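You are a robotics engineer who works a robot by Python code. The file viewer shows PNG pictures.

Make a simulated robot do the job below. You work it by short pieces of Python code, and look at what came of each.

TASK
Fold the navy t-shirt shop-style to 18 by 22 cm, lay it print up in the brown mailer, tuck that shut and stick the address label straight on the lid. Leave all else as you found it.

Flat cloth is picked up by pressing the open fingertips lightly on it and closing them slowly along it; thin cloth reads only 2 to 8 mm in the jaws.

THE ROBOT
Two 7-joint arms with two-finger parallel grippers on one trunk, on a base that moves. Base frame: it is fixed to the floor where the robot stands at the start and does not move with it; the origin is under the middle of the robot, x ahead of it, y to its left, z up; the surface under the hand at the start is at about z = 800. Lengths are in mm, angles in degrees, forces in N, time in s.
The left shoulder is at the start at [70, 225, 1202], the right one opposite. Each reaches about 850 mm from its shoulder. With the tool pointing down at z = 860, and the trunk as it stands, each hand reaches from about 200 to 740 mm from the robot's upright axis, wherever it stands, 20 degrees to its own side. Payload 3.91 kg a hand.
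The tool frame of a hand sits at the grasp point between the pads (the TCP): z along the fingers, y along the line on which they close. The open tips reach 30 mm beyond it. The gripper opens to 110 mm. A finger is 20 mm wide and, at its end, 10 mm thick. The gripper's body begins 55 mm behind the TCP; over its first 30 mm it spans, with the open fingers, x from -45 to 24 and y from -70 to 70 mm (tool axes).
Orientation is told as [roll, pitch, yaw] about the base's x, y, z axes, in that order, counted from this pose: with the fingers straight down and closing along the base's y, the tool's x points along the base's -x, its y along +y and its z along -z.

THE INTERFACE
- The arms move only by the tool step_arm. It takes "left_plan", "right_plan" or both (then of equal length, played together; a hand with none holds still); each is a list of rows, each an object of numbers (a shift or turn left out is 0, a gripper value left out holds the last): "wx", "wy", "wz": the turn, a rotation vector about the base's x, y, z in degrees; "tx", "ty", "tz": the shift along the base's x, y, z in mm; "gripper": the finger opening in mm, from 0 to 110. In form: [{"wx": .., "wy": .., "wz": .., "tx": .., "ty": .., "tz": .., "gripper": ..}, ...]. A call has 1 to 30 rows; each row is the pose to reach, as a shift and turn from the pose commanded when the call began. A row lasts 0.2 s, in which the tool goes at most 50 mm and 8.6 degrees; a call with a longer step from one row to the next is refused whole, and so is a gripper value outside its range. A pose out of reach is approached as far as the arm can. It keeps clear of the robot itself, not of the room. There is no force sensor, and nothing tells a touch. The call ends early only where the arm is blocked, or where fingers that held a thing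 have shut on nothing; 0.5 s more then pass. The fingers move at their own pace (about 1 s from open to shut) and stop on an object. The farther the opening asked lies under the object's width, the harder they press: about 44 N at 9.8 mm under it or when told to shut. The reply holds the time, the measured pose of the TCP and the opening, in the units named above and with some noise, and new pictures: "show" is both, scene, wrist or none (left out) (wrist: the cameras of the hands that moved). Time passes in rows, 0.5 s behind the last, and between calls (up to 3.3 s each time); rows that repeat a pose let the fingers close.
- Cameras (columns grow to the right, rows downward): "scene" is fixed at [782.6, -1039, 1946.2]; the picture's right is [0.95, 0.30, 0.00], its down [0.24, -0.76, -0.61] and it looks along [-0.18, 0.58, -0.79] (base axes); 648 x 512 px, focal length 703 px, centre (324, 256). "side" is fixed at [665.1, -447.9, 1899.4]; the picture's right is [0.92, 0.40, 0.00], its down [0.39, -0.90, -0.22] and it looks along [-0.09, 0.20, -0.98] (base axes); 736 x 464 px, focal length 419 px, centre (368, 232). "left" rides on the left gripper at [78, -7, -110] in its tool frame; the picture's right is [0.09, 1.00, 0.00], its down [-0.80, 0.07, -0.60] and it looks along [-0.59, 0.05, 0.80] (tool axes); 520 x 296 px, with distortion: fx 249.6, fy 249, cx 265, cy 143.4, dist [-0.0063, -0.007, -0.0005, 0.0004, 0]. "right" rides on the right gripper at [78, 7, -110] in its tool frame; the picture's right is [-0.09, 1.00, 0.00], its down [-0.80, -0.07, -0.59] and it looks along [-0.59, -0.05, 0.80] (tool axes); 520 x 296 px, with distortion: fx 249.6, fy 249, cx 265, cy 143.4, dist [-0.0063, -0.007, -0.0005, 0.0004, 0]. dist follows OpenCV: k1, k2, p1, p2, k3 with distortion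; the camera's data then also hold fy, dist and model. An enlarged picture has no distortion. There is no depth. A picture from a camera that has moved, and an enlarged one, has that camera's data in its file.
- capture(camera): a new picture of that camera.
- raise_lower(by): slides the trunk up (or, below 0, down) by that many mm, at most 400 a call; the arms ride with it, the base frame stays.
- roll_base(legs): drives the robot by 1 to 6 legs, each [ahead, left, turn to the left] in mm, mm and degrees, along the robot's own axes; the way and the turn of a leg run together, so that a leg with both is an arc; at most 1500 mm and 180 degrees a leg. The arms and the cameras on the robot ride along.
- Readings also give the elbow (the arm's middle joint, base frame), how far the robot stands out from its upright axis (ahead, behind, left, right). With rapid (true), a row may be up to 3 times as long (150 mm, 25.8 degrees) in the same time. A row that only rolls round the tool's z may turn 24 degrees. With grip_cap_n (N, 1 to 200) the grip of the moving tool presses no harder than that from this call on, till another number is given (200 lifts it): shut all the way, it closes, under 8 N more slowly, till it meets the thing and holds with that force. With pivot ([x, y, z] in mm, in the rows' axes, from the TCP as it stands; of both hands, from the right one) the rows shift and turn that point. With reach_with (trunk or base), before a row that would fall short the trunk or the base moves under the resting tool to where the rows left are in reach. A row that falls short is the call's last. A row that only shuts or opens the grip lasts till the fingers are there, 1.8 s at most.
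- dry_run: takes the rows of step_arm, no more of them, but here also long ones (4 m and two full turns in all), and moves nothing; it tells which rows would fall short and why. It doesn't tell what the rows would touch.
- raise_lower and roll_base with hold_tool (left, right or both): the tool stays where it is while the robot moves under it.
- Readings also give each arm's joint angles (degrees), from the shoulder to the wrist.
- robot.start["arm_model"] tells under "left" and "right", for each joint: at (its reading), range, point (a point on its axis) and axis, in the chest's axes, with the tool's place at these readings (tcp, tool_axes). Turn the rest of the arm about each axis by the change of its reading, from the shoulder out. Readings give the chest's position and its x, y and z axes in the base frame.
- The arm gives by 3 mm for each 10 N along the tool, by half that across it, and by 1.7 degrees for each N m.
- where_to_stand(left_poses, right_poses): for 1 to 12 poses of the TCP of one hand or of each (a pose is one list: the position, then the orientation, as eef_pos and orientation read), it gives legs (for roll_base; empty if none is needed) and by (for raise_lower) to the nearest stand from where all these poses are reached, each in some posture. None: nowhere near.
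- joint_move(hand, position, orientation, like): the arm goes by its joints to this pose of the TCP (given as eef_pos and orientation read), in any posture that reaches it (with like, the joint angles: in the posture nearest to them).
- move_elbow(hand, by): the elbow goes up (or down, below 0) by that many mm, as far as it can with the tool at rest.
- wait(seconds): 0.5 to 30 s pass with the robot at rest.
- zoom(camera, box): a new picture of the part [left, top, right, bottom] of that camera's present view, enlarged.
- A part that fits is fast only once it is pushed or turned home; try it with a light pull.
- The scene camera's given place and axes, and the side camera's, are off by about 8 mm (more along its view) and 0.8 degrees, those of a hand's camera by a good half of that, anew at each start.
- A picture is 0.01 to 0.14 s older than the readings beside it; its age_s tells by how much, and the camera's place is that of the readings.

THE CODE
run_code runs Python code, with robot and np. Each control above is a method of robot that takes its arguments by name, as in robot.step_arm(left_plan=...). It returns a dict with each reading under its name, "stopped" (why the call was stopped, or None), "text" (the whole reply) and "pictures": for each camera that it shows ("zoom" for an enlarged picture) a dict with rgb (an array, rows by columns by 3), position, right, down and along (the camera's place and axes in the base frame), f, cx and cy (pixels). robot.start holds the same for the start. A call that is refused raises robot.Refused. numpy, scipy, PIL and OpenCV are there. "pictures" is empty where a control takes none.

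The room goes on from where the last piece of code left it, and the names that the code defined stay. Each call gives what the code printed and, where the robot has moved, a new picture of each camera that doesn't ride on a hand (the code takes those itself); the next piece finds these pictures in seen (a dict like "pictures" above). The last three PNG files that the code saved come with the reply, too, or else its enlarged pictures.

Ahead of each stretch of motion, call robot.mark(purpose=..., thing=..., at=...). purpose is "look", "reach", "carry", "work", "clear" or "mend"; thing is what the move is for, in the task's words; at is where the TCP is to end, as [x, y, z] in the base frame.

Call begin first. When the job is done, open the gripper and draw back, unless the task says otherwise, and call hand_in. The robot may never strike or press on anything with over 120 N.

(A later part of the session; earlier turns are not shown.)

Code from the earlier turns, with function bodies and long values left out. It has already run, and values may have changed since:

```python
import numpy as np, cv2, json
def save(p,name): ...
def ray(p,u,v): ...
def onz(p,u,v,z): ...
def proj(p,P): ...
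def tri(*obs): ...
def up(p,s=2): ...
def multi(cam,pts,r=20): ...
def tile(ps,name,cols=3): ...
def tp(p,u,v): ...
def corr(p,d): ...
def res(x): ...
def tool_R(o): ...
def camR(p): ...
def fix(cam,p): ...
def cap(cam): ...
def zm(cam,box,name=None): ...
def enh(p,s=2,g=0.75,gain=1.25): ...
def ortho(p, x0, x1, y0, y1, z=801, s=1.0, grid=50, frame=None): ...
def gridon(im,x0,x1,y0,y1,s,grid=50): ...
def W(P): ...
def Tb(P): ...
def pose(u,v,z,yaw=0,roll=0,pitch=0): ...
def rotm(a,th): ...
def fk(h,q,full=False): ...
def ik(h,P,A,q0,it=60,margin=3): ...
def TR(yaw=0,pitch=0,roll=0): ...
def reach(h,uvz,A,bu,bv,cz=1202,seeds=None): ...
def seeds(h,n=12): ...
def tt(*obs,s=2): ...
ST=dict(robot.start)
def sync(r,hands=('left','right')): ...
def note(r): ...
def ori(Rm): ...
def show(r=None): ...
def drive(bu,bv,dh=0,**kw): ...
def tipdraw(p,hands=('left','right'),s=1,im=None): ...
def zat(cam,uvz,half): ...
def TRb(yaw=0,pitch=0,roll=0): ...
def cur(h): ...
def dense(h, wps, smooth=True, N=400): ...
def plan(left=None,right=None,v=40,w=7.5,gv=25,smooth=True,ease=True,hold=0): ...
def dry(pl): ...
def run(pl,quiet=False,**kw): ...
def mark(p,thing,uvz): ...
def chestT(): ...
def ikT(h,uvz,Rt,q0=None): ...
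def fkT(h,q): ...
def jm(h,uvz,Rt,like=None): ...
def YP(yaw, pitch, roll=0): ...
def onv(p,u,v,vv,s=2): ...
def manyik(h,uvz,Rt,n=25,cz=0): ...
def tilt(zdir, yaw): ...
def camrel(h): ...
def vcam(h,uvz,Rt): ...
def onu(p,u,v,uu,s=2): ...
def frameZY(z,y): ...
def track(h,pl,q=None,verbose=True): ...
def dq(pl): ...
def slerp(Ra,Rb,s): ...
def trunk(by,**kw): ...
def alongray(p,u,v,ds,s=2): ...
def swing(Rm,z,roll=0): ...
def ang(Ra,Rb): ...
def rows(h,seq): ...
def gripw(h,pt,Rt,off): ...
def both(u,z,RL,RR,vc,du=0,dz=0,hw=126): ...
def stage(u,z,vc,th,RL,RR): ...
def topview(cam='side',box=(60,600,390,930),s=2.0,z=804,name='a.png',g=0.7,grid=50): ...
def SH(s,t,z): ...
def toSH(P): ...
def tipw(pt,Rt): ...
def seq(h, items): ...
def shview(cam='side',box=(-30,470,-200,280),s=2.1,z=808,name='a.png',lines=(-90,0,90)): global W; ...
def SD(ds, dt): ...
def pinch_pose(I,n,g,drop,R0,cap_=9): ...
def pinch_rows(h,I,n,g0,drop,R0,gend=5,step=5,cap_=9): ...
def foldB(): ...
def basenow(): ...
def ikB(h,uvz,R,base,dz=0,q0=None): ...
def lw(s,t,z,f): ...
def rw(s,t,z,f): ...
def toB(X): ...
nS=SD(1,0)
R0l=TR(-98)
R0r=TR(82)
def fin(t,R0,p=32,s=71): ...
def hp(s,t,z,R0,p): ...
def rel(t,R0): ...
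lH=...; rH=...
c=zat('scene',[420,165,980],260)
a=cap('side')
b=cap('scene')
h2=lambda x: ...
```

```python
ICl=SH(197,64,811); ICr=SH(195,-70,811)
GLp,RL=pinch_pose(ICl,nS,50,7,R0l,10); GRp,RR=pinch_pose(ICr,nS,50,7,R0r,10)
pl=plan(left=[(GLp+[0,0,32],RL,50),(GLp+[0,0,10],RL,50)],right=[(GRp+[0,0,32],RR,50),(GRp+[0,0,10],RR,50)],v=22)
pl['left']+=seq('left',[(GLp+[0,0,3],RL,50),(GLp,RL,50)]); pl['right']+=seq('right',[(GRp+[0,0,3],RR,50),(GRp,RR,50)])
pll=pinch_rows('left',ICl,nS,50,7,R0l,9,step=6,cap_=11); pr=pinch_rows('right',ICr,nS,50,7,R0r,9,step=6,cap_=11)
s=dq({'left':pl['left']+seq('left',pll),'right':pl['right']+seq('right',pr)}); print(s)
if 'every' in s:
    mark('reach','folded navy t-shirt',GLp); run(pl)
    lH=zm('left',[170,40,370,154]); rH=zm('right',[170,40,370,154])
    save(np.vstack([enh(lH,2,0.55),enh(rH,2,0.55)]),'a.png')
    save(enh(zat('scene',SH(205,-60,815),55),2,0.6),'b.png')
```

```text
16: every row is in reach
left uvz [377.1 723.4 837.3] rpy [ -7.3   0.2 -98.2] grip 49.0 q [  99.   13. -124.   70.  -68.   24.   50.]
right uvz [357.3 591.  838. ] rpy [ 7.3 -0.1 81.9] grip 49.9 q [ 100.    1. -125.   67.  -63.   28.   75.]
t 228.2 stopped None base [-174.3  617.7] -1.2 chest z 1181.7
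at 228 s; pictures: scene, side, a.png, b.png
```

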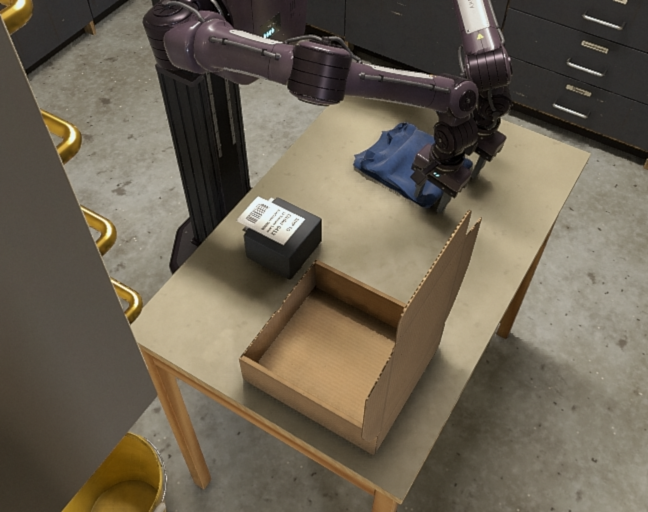

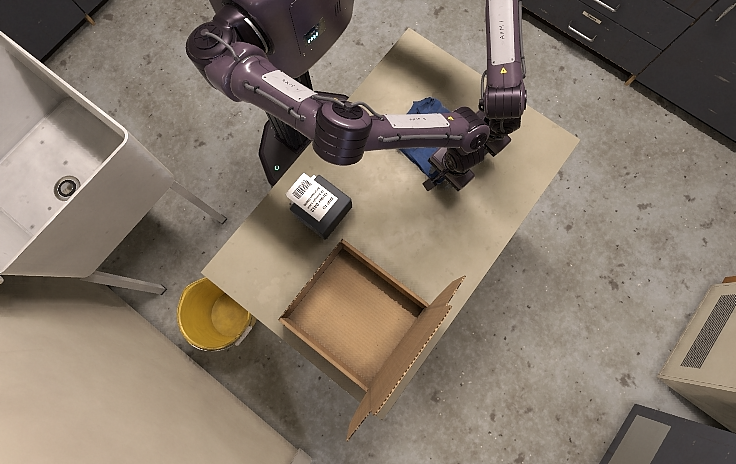

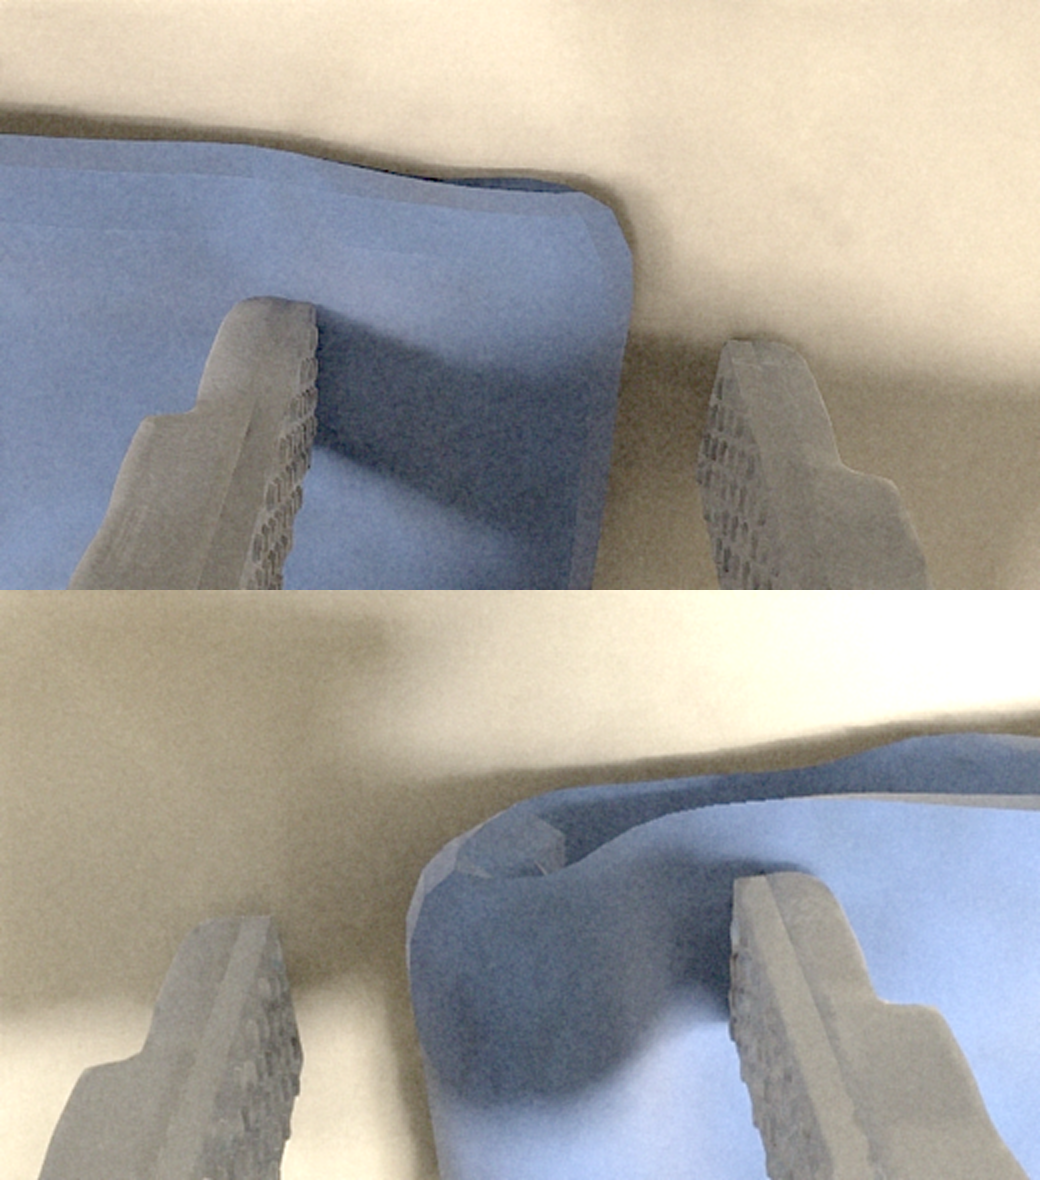

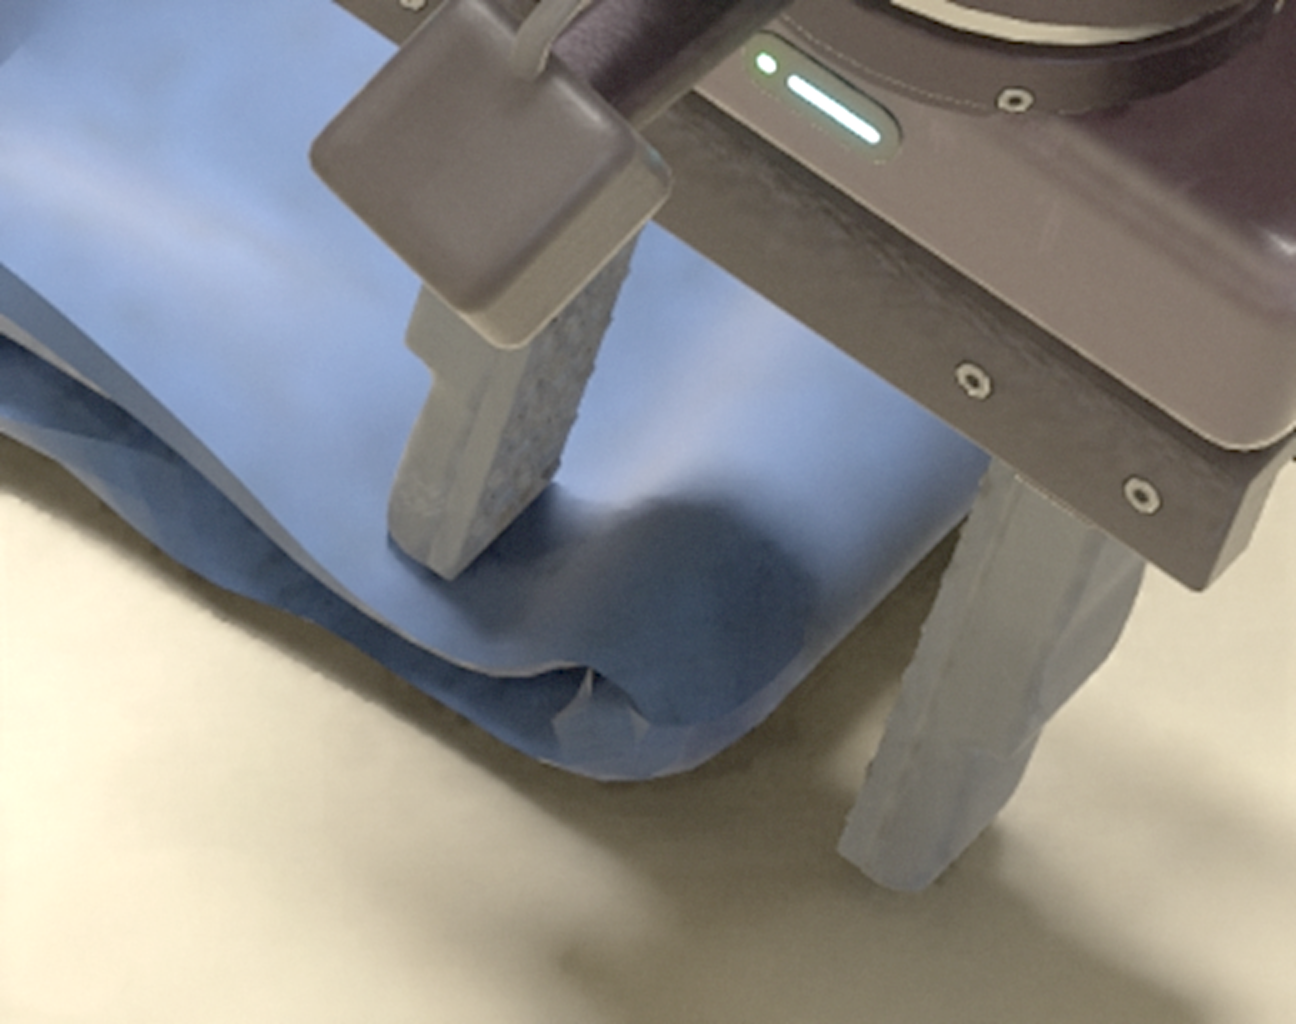

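```python
ICl[2]=807.3; ICr[2]=807.3
pll=pinch_rows('left',ICl,nS,50,4.8,R0l,9,step=6,cap_=10); pr=pinch_rows('right',ICr,nS,50,4.8,R0r,9,step=6,cap_=10)
mark('work','folded navy t-shirt: grip the folded end',pll[-1][0])
run({'left':seq('left',pll),'right':seq('right',pr)}); print(pll[-1][0],pr[-1][0])
lH=zm('left',[170,40,370,154]); rH=zm('right',[170,40,370,154])
save(np.vstack([enh(lH,2,0.55),enh(rH,2,0.55)]),'a.png')
save(enh(zat('scene',SH(195,-60,815),55),2,0.6),'b.png')
shview('scene',box=(-30,300,-160,160),s=3,z=808,name='c.png');
```

```text
!! right off by [ 2.  -0.3  2.6] 0.2
left uvz [359.1 725.2 838.1] rpy [-10.    0.1 -97.9] grip 8.3 q [  99.   14. -124.   72.  -68.   26.   51.]
right uvz [339.5 593.4 838.7] rpy [ 9.9 -0.1 81.8] grip 8.5 q [  99.    2. -124.   69.  -64.   29.   76.]
t 230.4 stopped None base [-174.2  617.7] -1.2 chest z 1182.7
[358.04 726.12 836.06] [337.41 593.7  836.06]
at 230 s; pictures: scene, side, a.png, b.png, c.png
```

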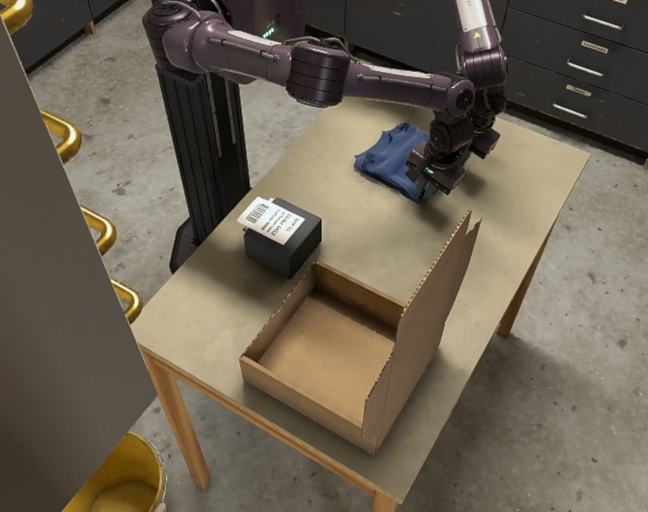

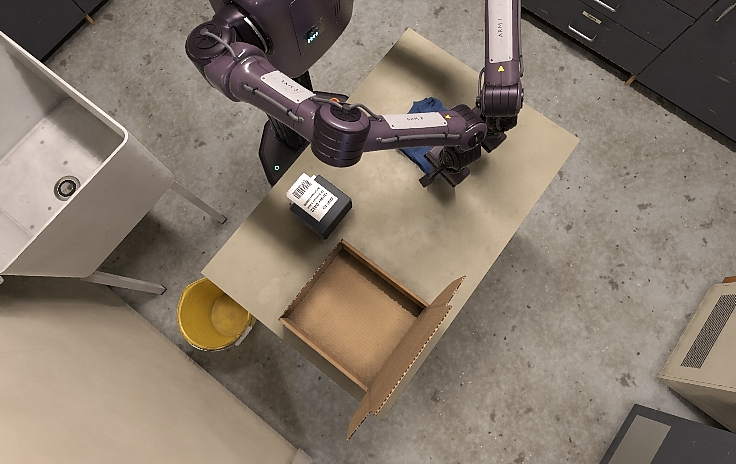

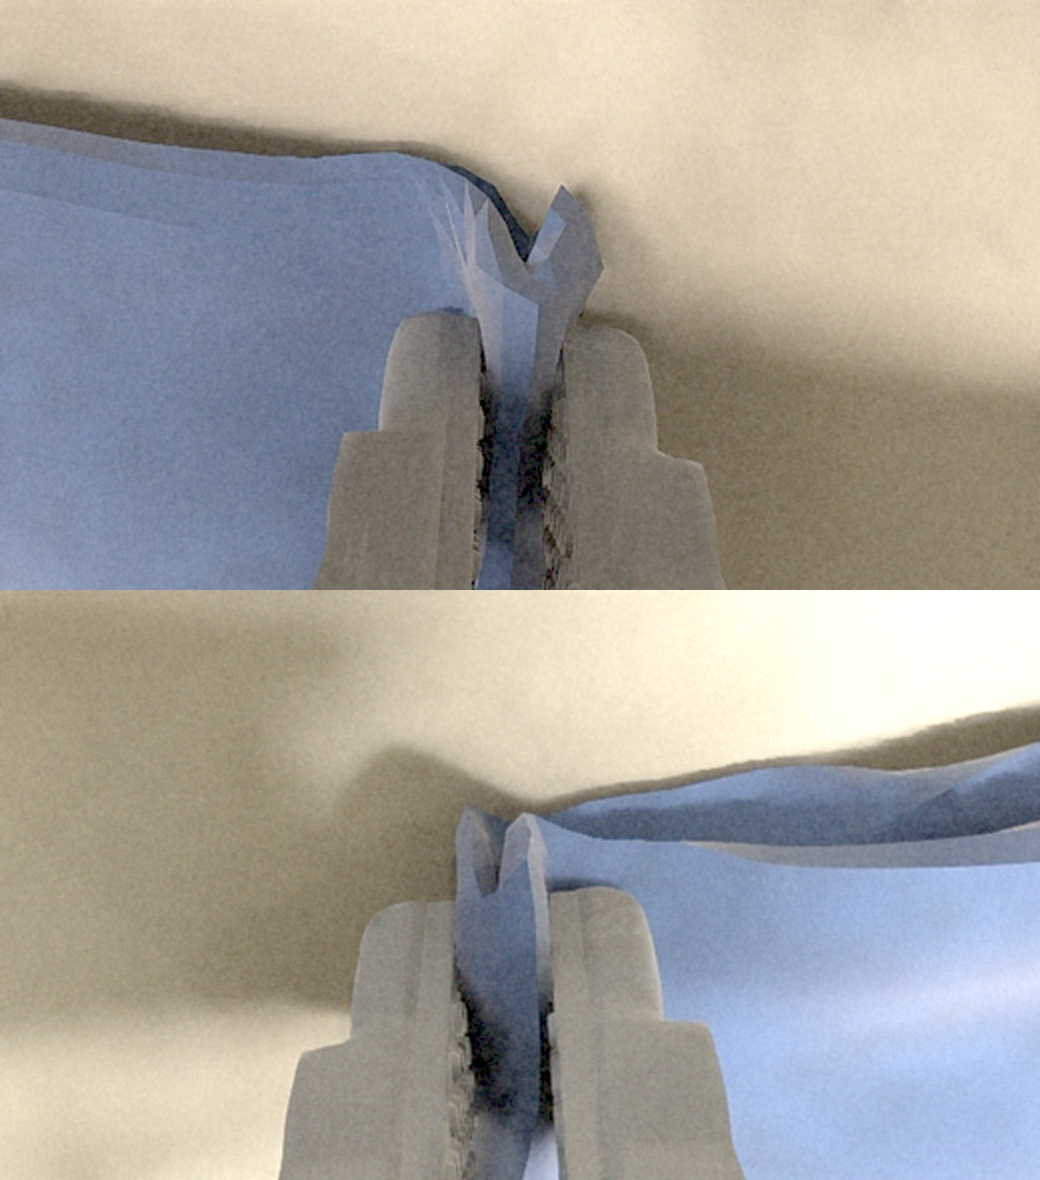

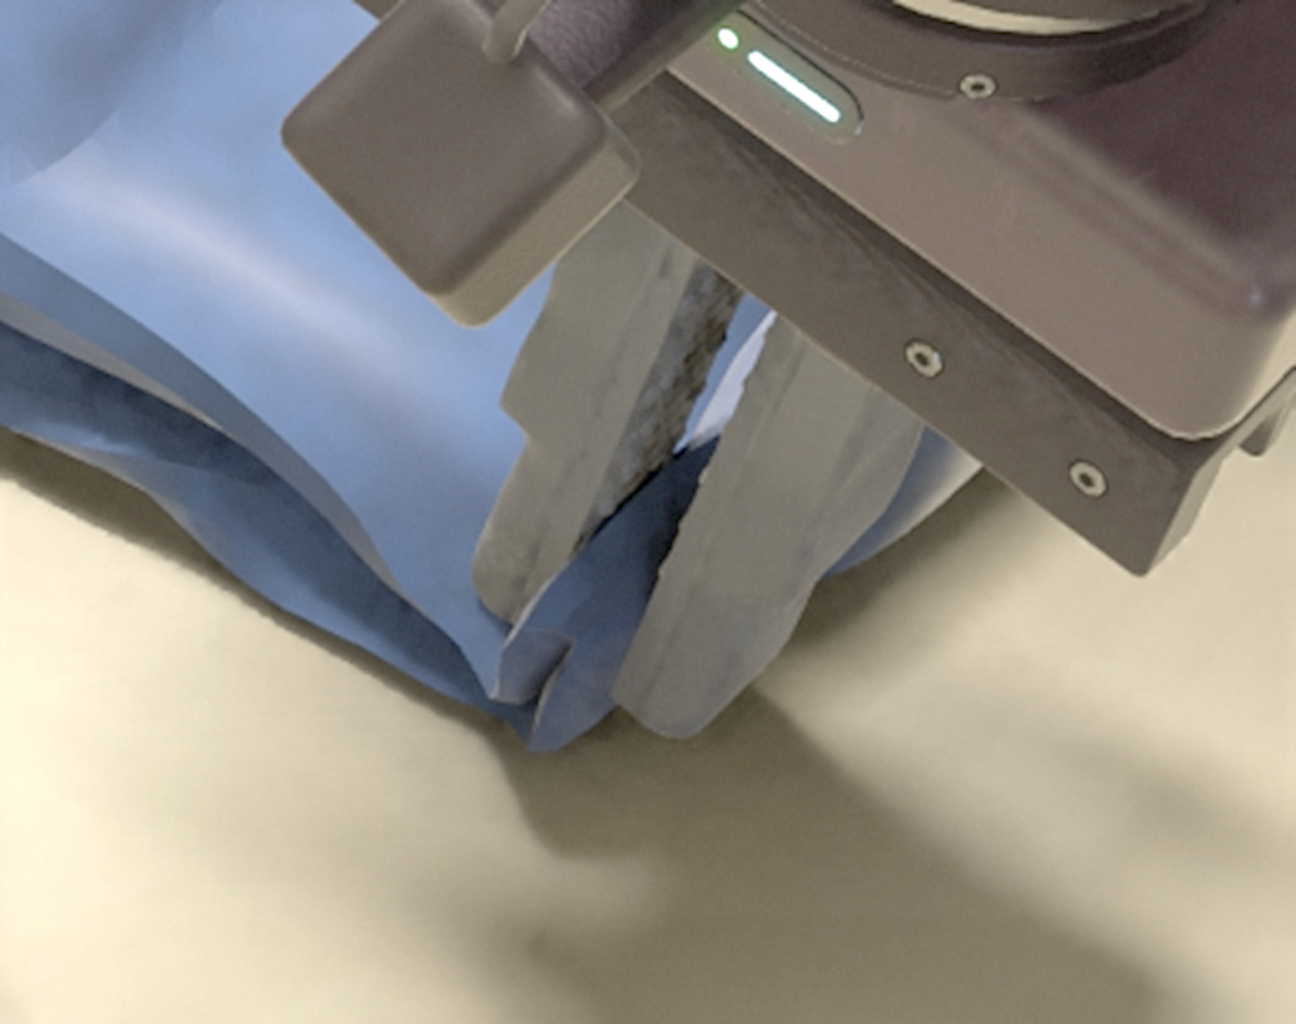

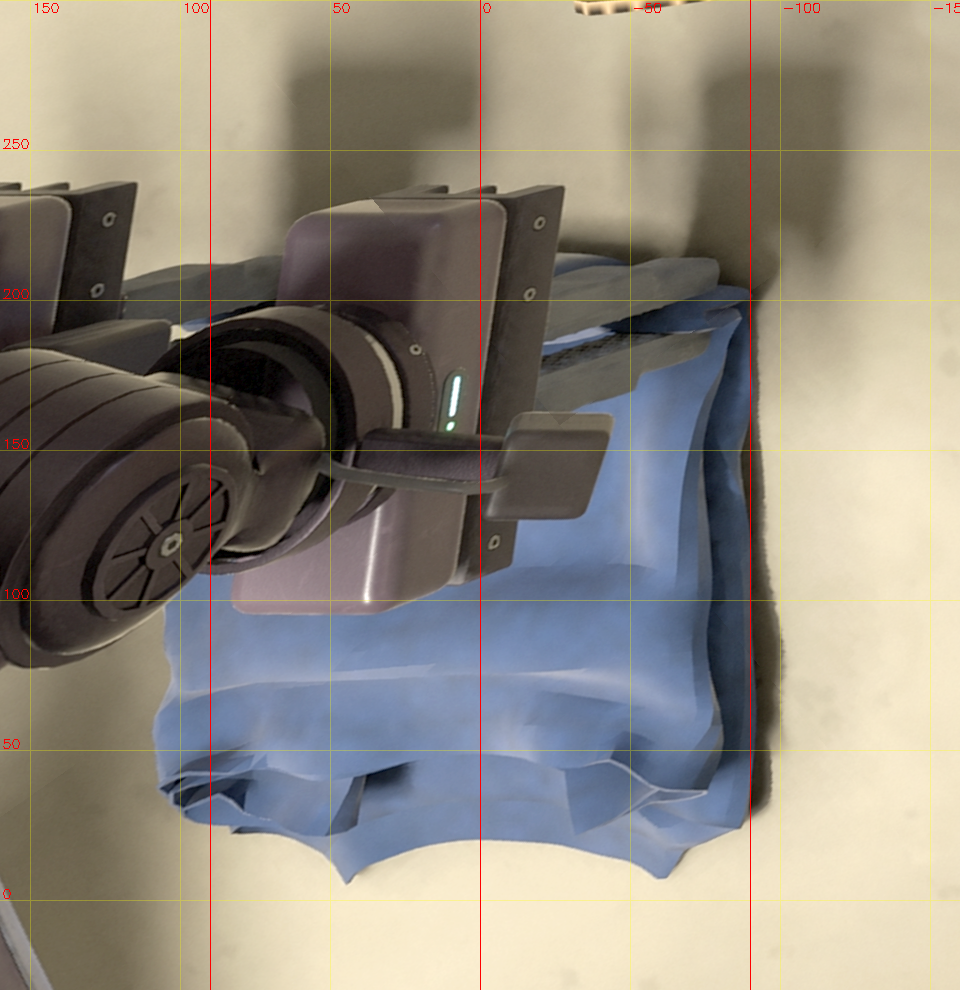

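```python
BS=np.array([-45,345,-10.])
def bx(h,u,z,p,vc=165): # tips pose over the mailer, closing along u, tilted p forward
    R=rotm([0,1,0],-p)@TR(-90 if h=='left' else 90); return (tipw([u,vc+(67 if h=='left' else -67),z],R),R)
def fromB(P,R,base): # pose that, after driving to base, becomes P,R
    b0=basenow(); Q=rotm([0,0,1],b0[2]-base[2]); return Q@(np.array(P,float)-[base[0],base[1],0])+[b0[0],b0[1],0],Q@R
def toBs(X,base):
    b0=basenow(); Q=rotm([0,0,1],base[2]-b0[2]); return Q@(np.array(X,float)-[b0[0],b0[1],0])+[base[0],base[1],0]
for h in('left','right'):
    q=None
    for u,z,p in [(430,1105,45),(490,1020,38),(400,920,18),(312,835,-5)]:
        P,R=fromB(*bx(h,u,z,p),BS); q,e=ikT(h,P,R,q); pts=fkT(h,q)[2]
        print(h,(u,z,p),P.round(),q.round(),round(e),'elbow',toBs(pts[3],BS).round(),'wrist',toBs(pts[5],BS).round())
```

```text
left (430, 1105, 45) [ 292.  576. 1126.] [ 140.   -1. -105.  107.  -81.    3.  114.] 0 elbow [ 255.  500. 1409.] wrist [ 274.  232. 1261.]
left (490, 1020, 38) [ 354.  585. 1044.] [ 129.   -1. -115.   98.  -71.   -2.  106.] 0 elbow [ 298.  495. 1363.] wrist [ 355.  232. 1193.]
left (400, 920, 18) [274. 573. 949.] [ 118.    0. -114.  102.  -68.    6.  110.] 0 elbow [ 327.  493. 1316.] wrist [ 332.  232. 1129.]
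left (312, 835, -5) [198. 561. 865.] [ 105.    1. -115.   99.  -62.   15.  107.] 0 elbow [ 352.  494. 1250.] wrist [ 331.  232. 1054.]
right (430, 1105, 45) [ 312.  443. 1126.] [ 143.   56. -116.  132.  -65.   -7.   66.] 0 elbow [  64. -140. 1325.] wrist [ 274.   98. 1261.]
right (490, 1020, 38) [ 374.  453. 1044.] [ 129.   46. -122.  117.  -56.  -10.   59.] 0 elbow [ 130. -116. 1316.] wrist [ 355.   98. 1193.]
right (400, 920, 18) [294. 441. 949.] [ 123.   45. -126.  121.  -60.   -2.   63.] 0 elbow [ 146. -116. 1297.] wrist [ 332.   98. 1129.]
right (312, 835, -5) [219. 429. 865.] [ 113.   39. -130.  116.  -63.   10.   62.] 0 elbow [ 182. -100. 1267.] wrist [ 331.   98. 1054.]
at 230 s; pictures: none, as the robot has not moved
```

```python
def pair(c,hd,p,half=67):
    Q=rotm([0,0,1],hd); out=[]
    for sg,yw in((1,-90),(-1,90)):
        R=Q@rotm([0,1,0],-p)@TR(yw); out.append((tipw(np.array(c,float)+Q@[0,sg*half,0],R),R))
    return out
def pplan(L,**kw):
    L=[pair(*x) for x in L]; return plan(left=[x[0] for x in L],right=[x[1] for x in L],**kw)
cH,QH=fromB([425,165,1100],np.eye(3),BS); hH=basenow()[2]-BS[2]; print(cH,hH)
pl=pplan([(SH(192,-3,852),-8,-6),(SH(165,-3,930),-8,6),(SH(155,-12,1025),-6,22),((cH+[-8,70,-8]),2,36),(cH,hH,42)],v=24,w=5); s=dq(pl); print(s)
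if 'every' in s:
    mark('carry','folded navy t-shirt to the brown mailer',bx('left',312,835,0)[0]); run(pl)
    print('elbow there',toBs(Tb(ST['right_elbow']),BS).round())
    a=zat('scene',cH-[0,0,110],150); save(enh(a,2,0.6),'a.png')
    b=zat('side',cH-[0,0,110],150); save(enh(b,2,0.6),'b.png')
    lH=cap('left'); rH=cap('right'); save(np.vstack([enh(lH,2,0.6),enh(rH,2,0.6)]),'c.png')
```

```text
[ 317.84  511.98 1100.  ] 8.830857785461854
19: every row is in reach
left uvz [ 287.8  574.6 1121.8] rpy [ 41.8  -0.1 -81.3] grip 7.4 q [ 149.   -2. -111.  109.  -70.   11.  117.]
right uvz [ 308.6  442.9 1123. ] rpy [-42.1  -0.   98.6] grip 7.8 q [ 147.   53. -119.  131.  -65.   -3.   68.]
t 235.4 stopped None base [-174.3  617.7] -1.2 chest z 1181.9
elbow there [  62. -133. 1339.]
at 236 s; pictures: scene, side, a.png, b.png, c.png
```

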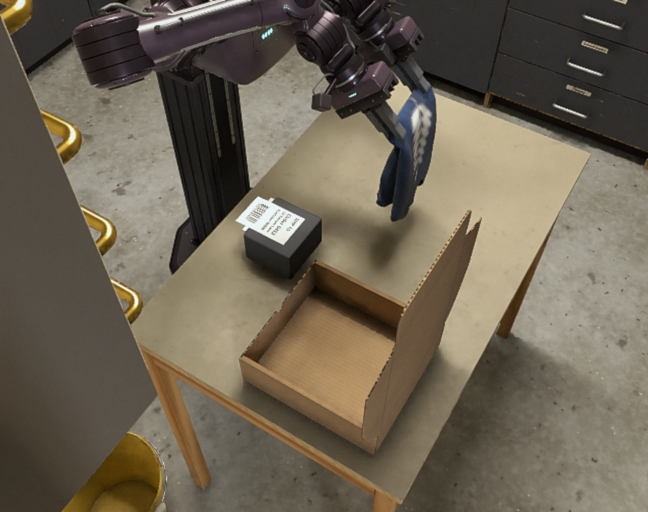

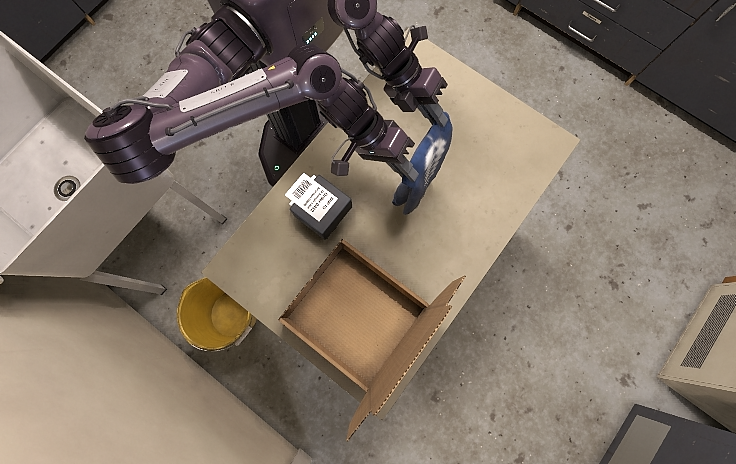

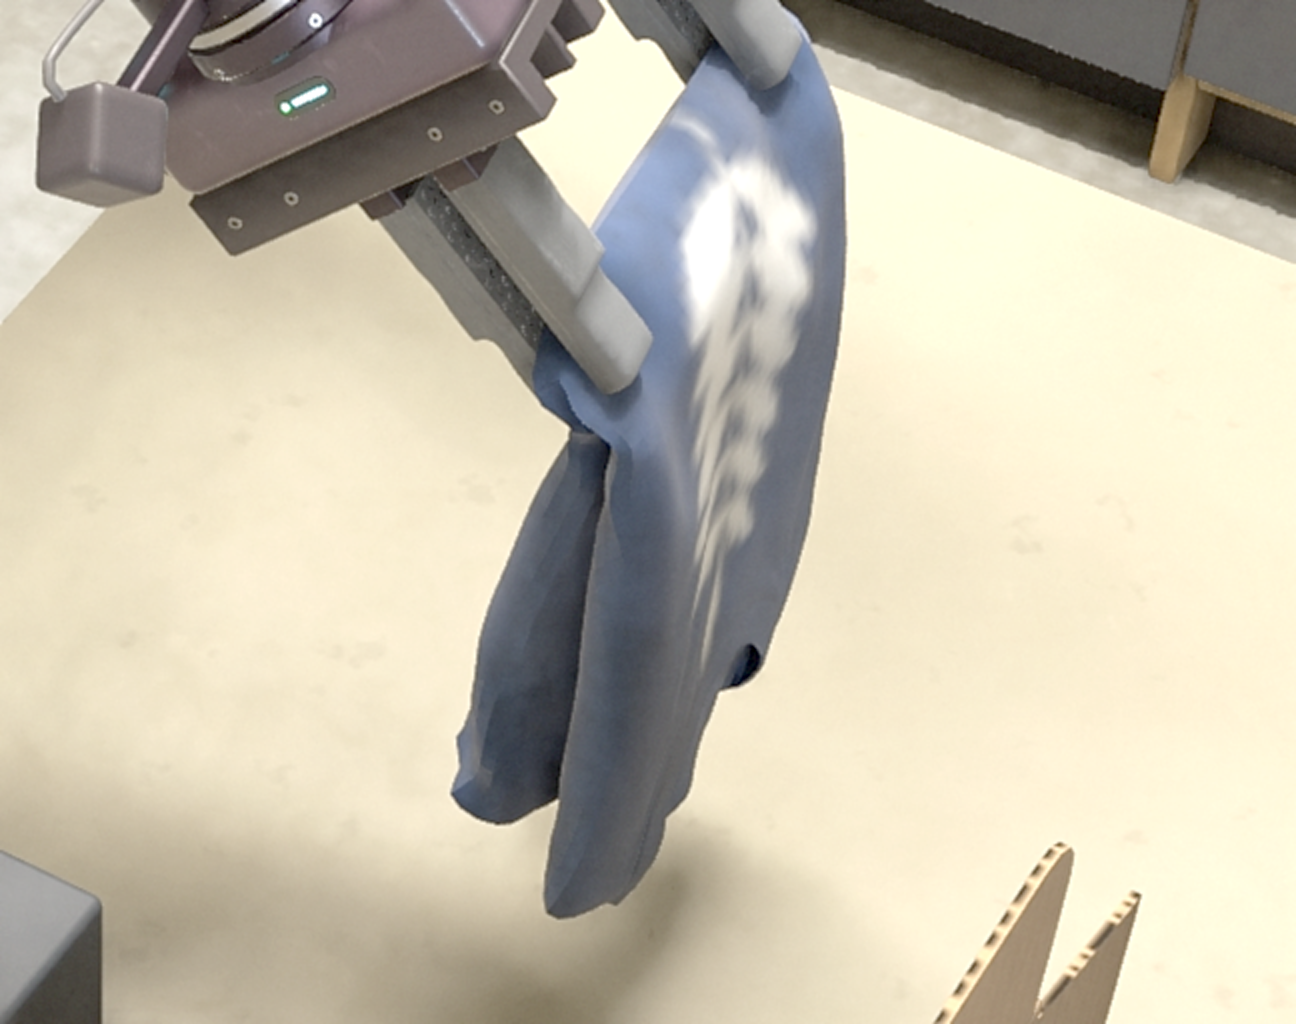

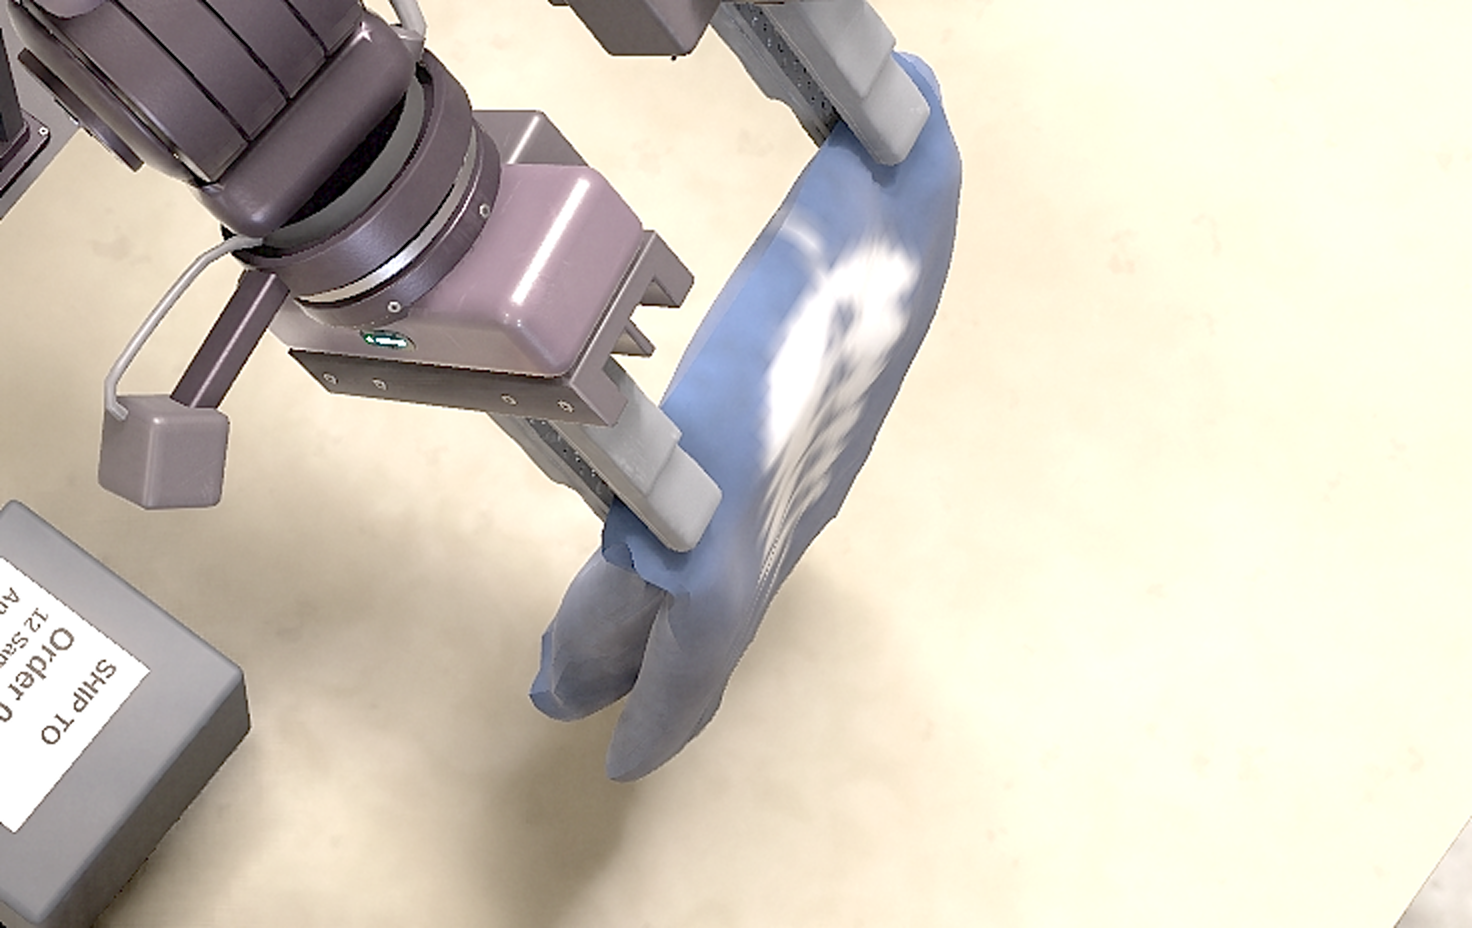

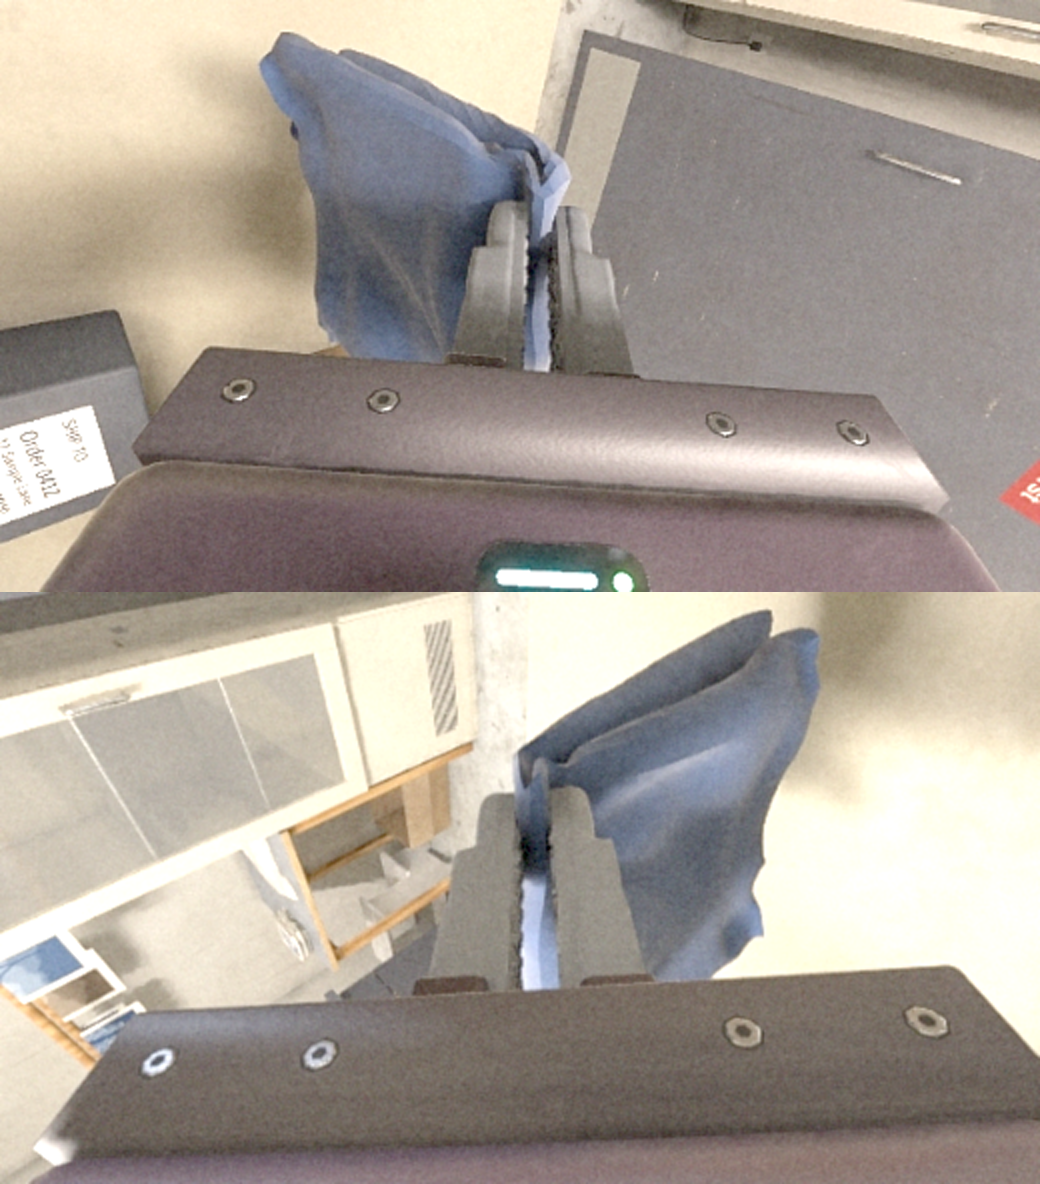

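```python
for n,obs in [('collar A',[(a,555,915),(b,612,778),(rH,770,20)]),('hem A',[(a,452,795),(b,530,697),(rH,818,45)]),('collar B',[(a,745,685),(lH,345,50)]),('hem B',[(lH,262,65),(rH,762,935-592)]),('neck',[(a,618,905),(b,712,715)])]:
    X,e=tt(*obs); print(n,X,toBs(X,BS).round(),e)
print(Tb(ST['right_elbow'])); show()
c=zat('scene',cH-[-10,30,190],70); save(enh(c,2,0.55),'a.png')
```

```text
collar A [341.  423.9 911.1] [434.  74. 911.] [0.4, 0.8, 0.8]
hem A [306.3 420.4 947.4] [400.  76. 947.] [0.7, 0.8, 1.3]
collar B [340.1 582.  868.1] [458. 231. 868.] [10.2, 10.2]
hem B [275.8 589.6 942.4] [395. 248. 942.] [0.4, 0.4]
neck [346.4 472.7 868.8] [447. 122. 869.] [5.2, 5.2]
[   4.91  161.73 1339.  ]
left uvz [ 287.8  574.6 1121.8] rpy [ 41.8  -0.1 -81.3] grip 7.4 q [ 149.   -2. -111.  109.  -70.   11.  117.]
right uvz [ 308.6  442.9 1123. ] rpy [-42.1  -0.   98.6] grip 7.8 q [ 147.   53. -119.  131.  -65.   -3.   68.]
t 235.4 stopped None base [-174.3  617.7] -1.2 chest z 1181.9
at 236 s; pictures: a.png
```

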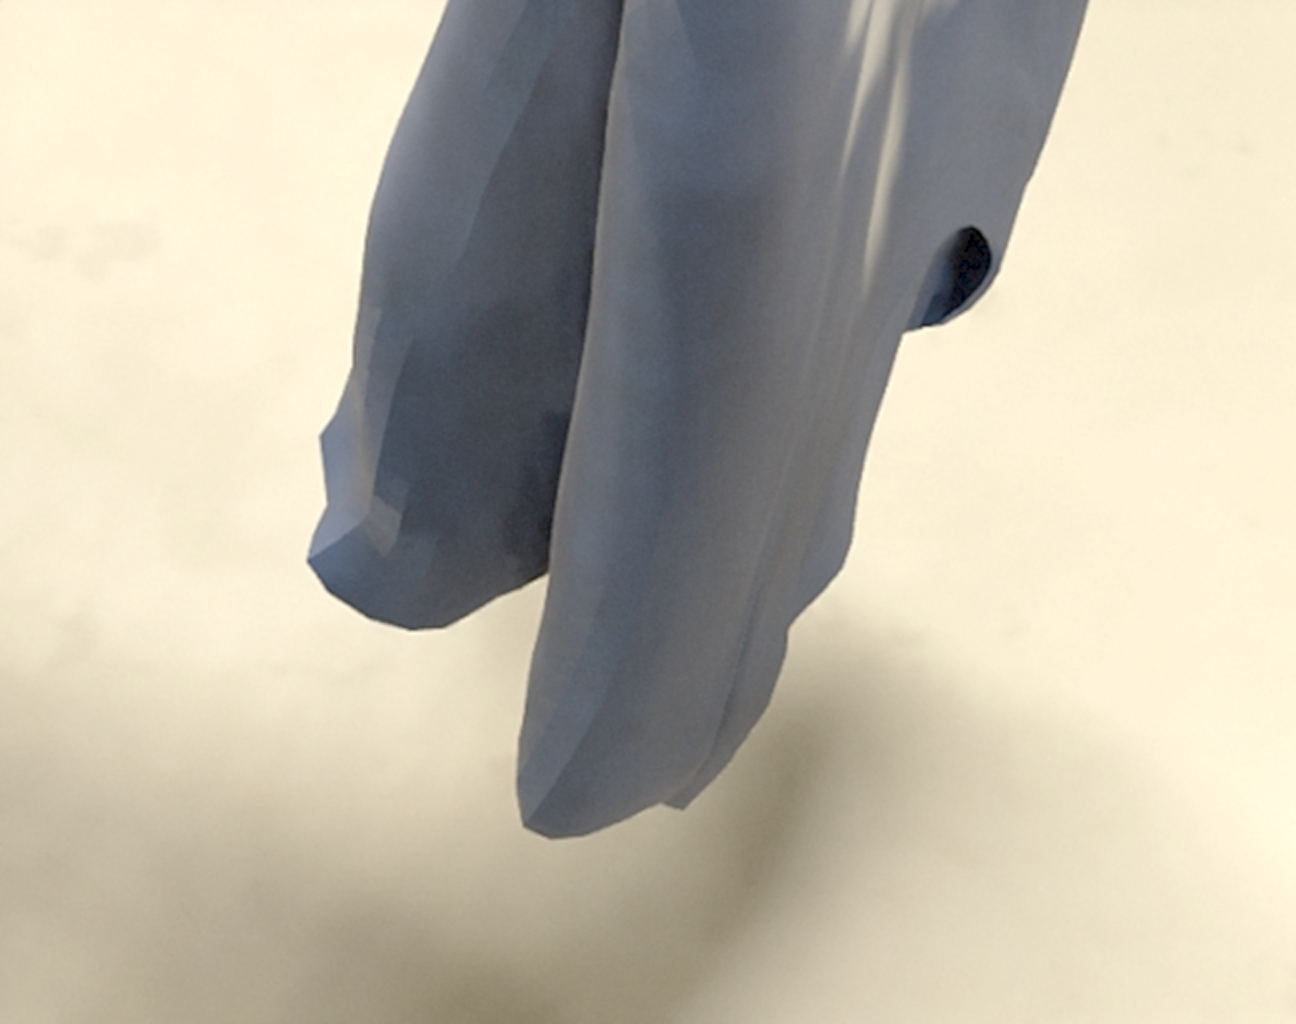

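```python
BS=np.array([-130,370,-14.])
print(toBs(cH,BS).round(),toBs(Tb(ST['right_elbow']),BS).round())
mark('carry','folded navy t-shirt to the brown mailer',bx('left',312,835,0)[0])
r=drive(BS[0],BS[1],dh=BS[2]); show(); print(r['stopped'],Tb(ST['right_elbow']))
c0=(cur('left')[0]+30*cur('left')[1][:,2]+cur('right')[0]+30*cur('right')[1][:,2])/2; print(c0)
a=zat('scene',c0-[0,0,150],170); save(enh(a,2,0.6),'a.png')
b=zat('side',c0-[0,0,150],170); save(enh(b,2,0.6),'b.png')
lH=cap('left'); rH=cap('right'); save(np.vstack([enh(lH,2,0.6),enh(rH,2,0.6)]),'c.png')
```

```text
[ 326.  158. 1100.] [ -56. -114. 1339.]
left uvz [ 311.2  228.4 1121.8] rpy [ 41.8  -0.1 -94.1] grip 7.4 q [ 149.   -2. -111.  109.  -70.   11.  117.]
right uvz [ 302.4   95.1 1122.5] rpy [-42.1   0.   85.8] grip 7.8 q [ 146.   53. -119.  131.  -65.   -3.   68.]
t 238.8 stopped None base [-129.2  375.5] -14.1 chest z 1181.9
None [ -56.24 -111.46 1339.  ]
[ 326.79  160.32 1099.84]
at 239 s; pictures: scene, side, a.png, b.png, c.png
```

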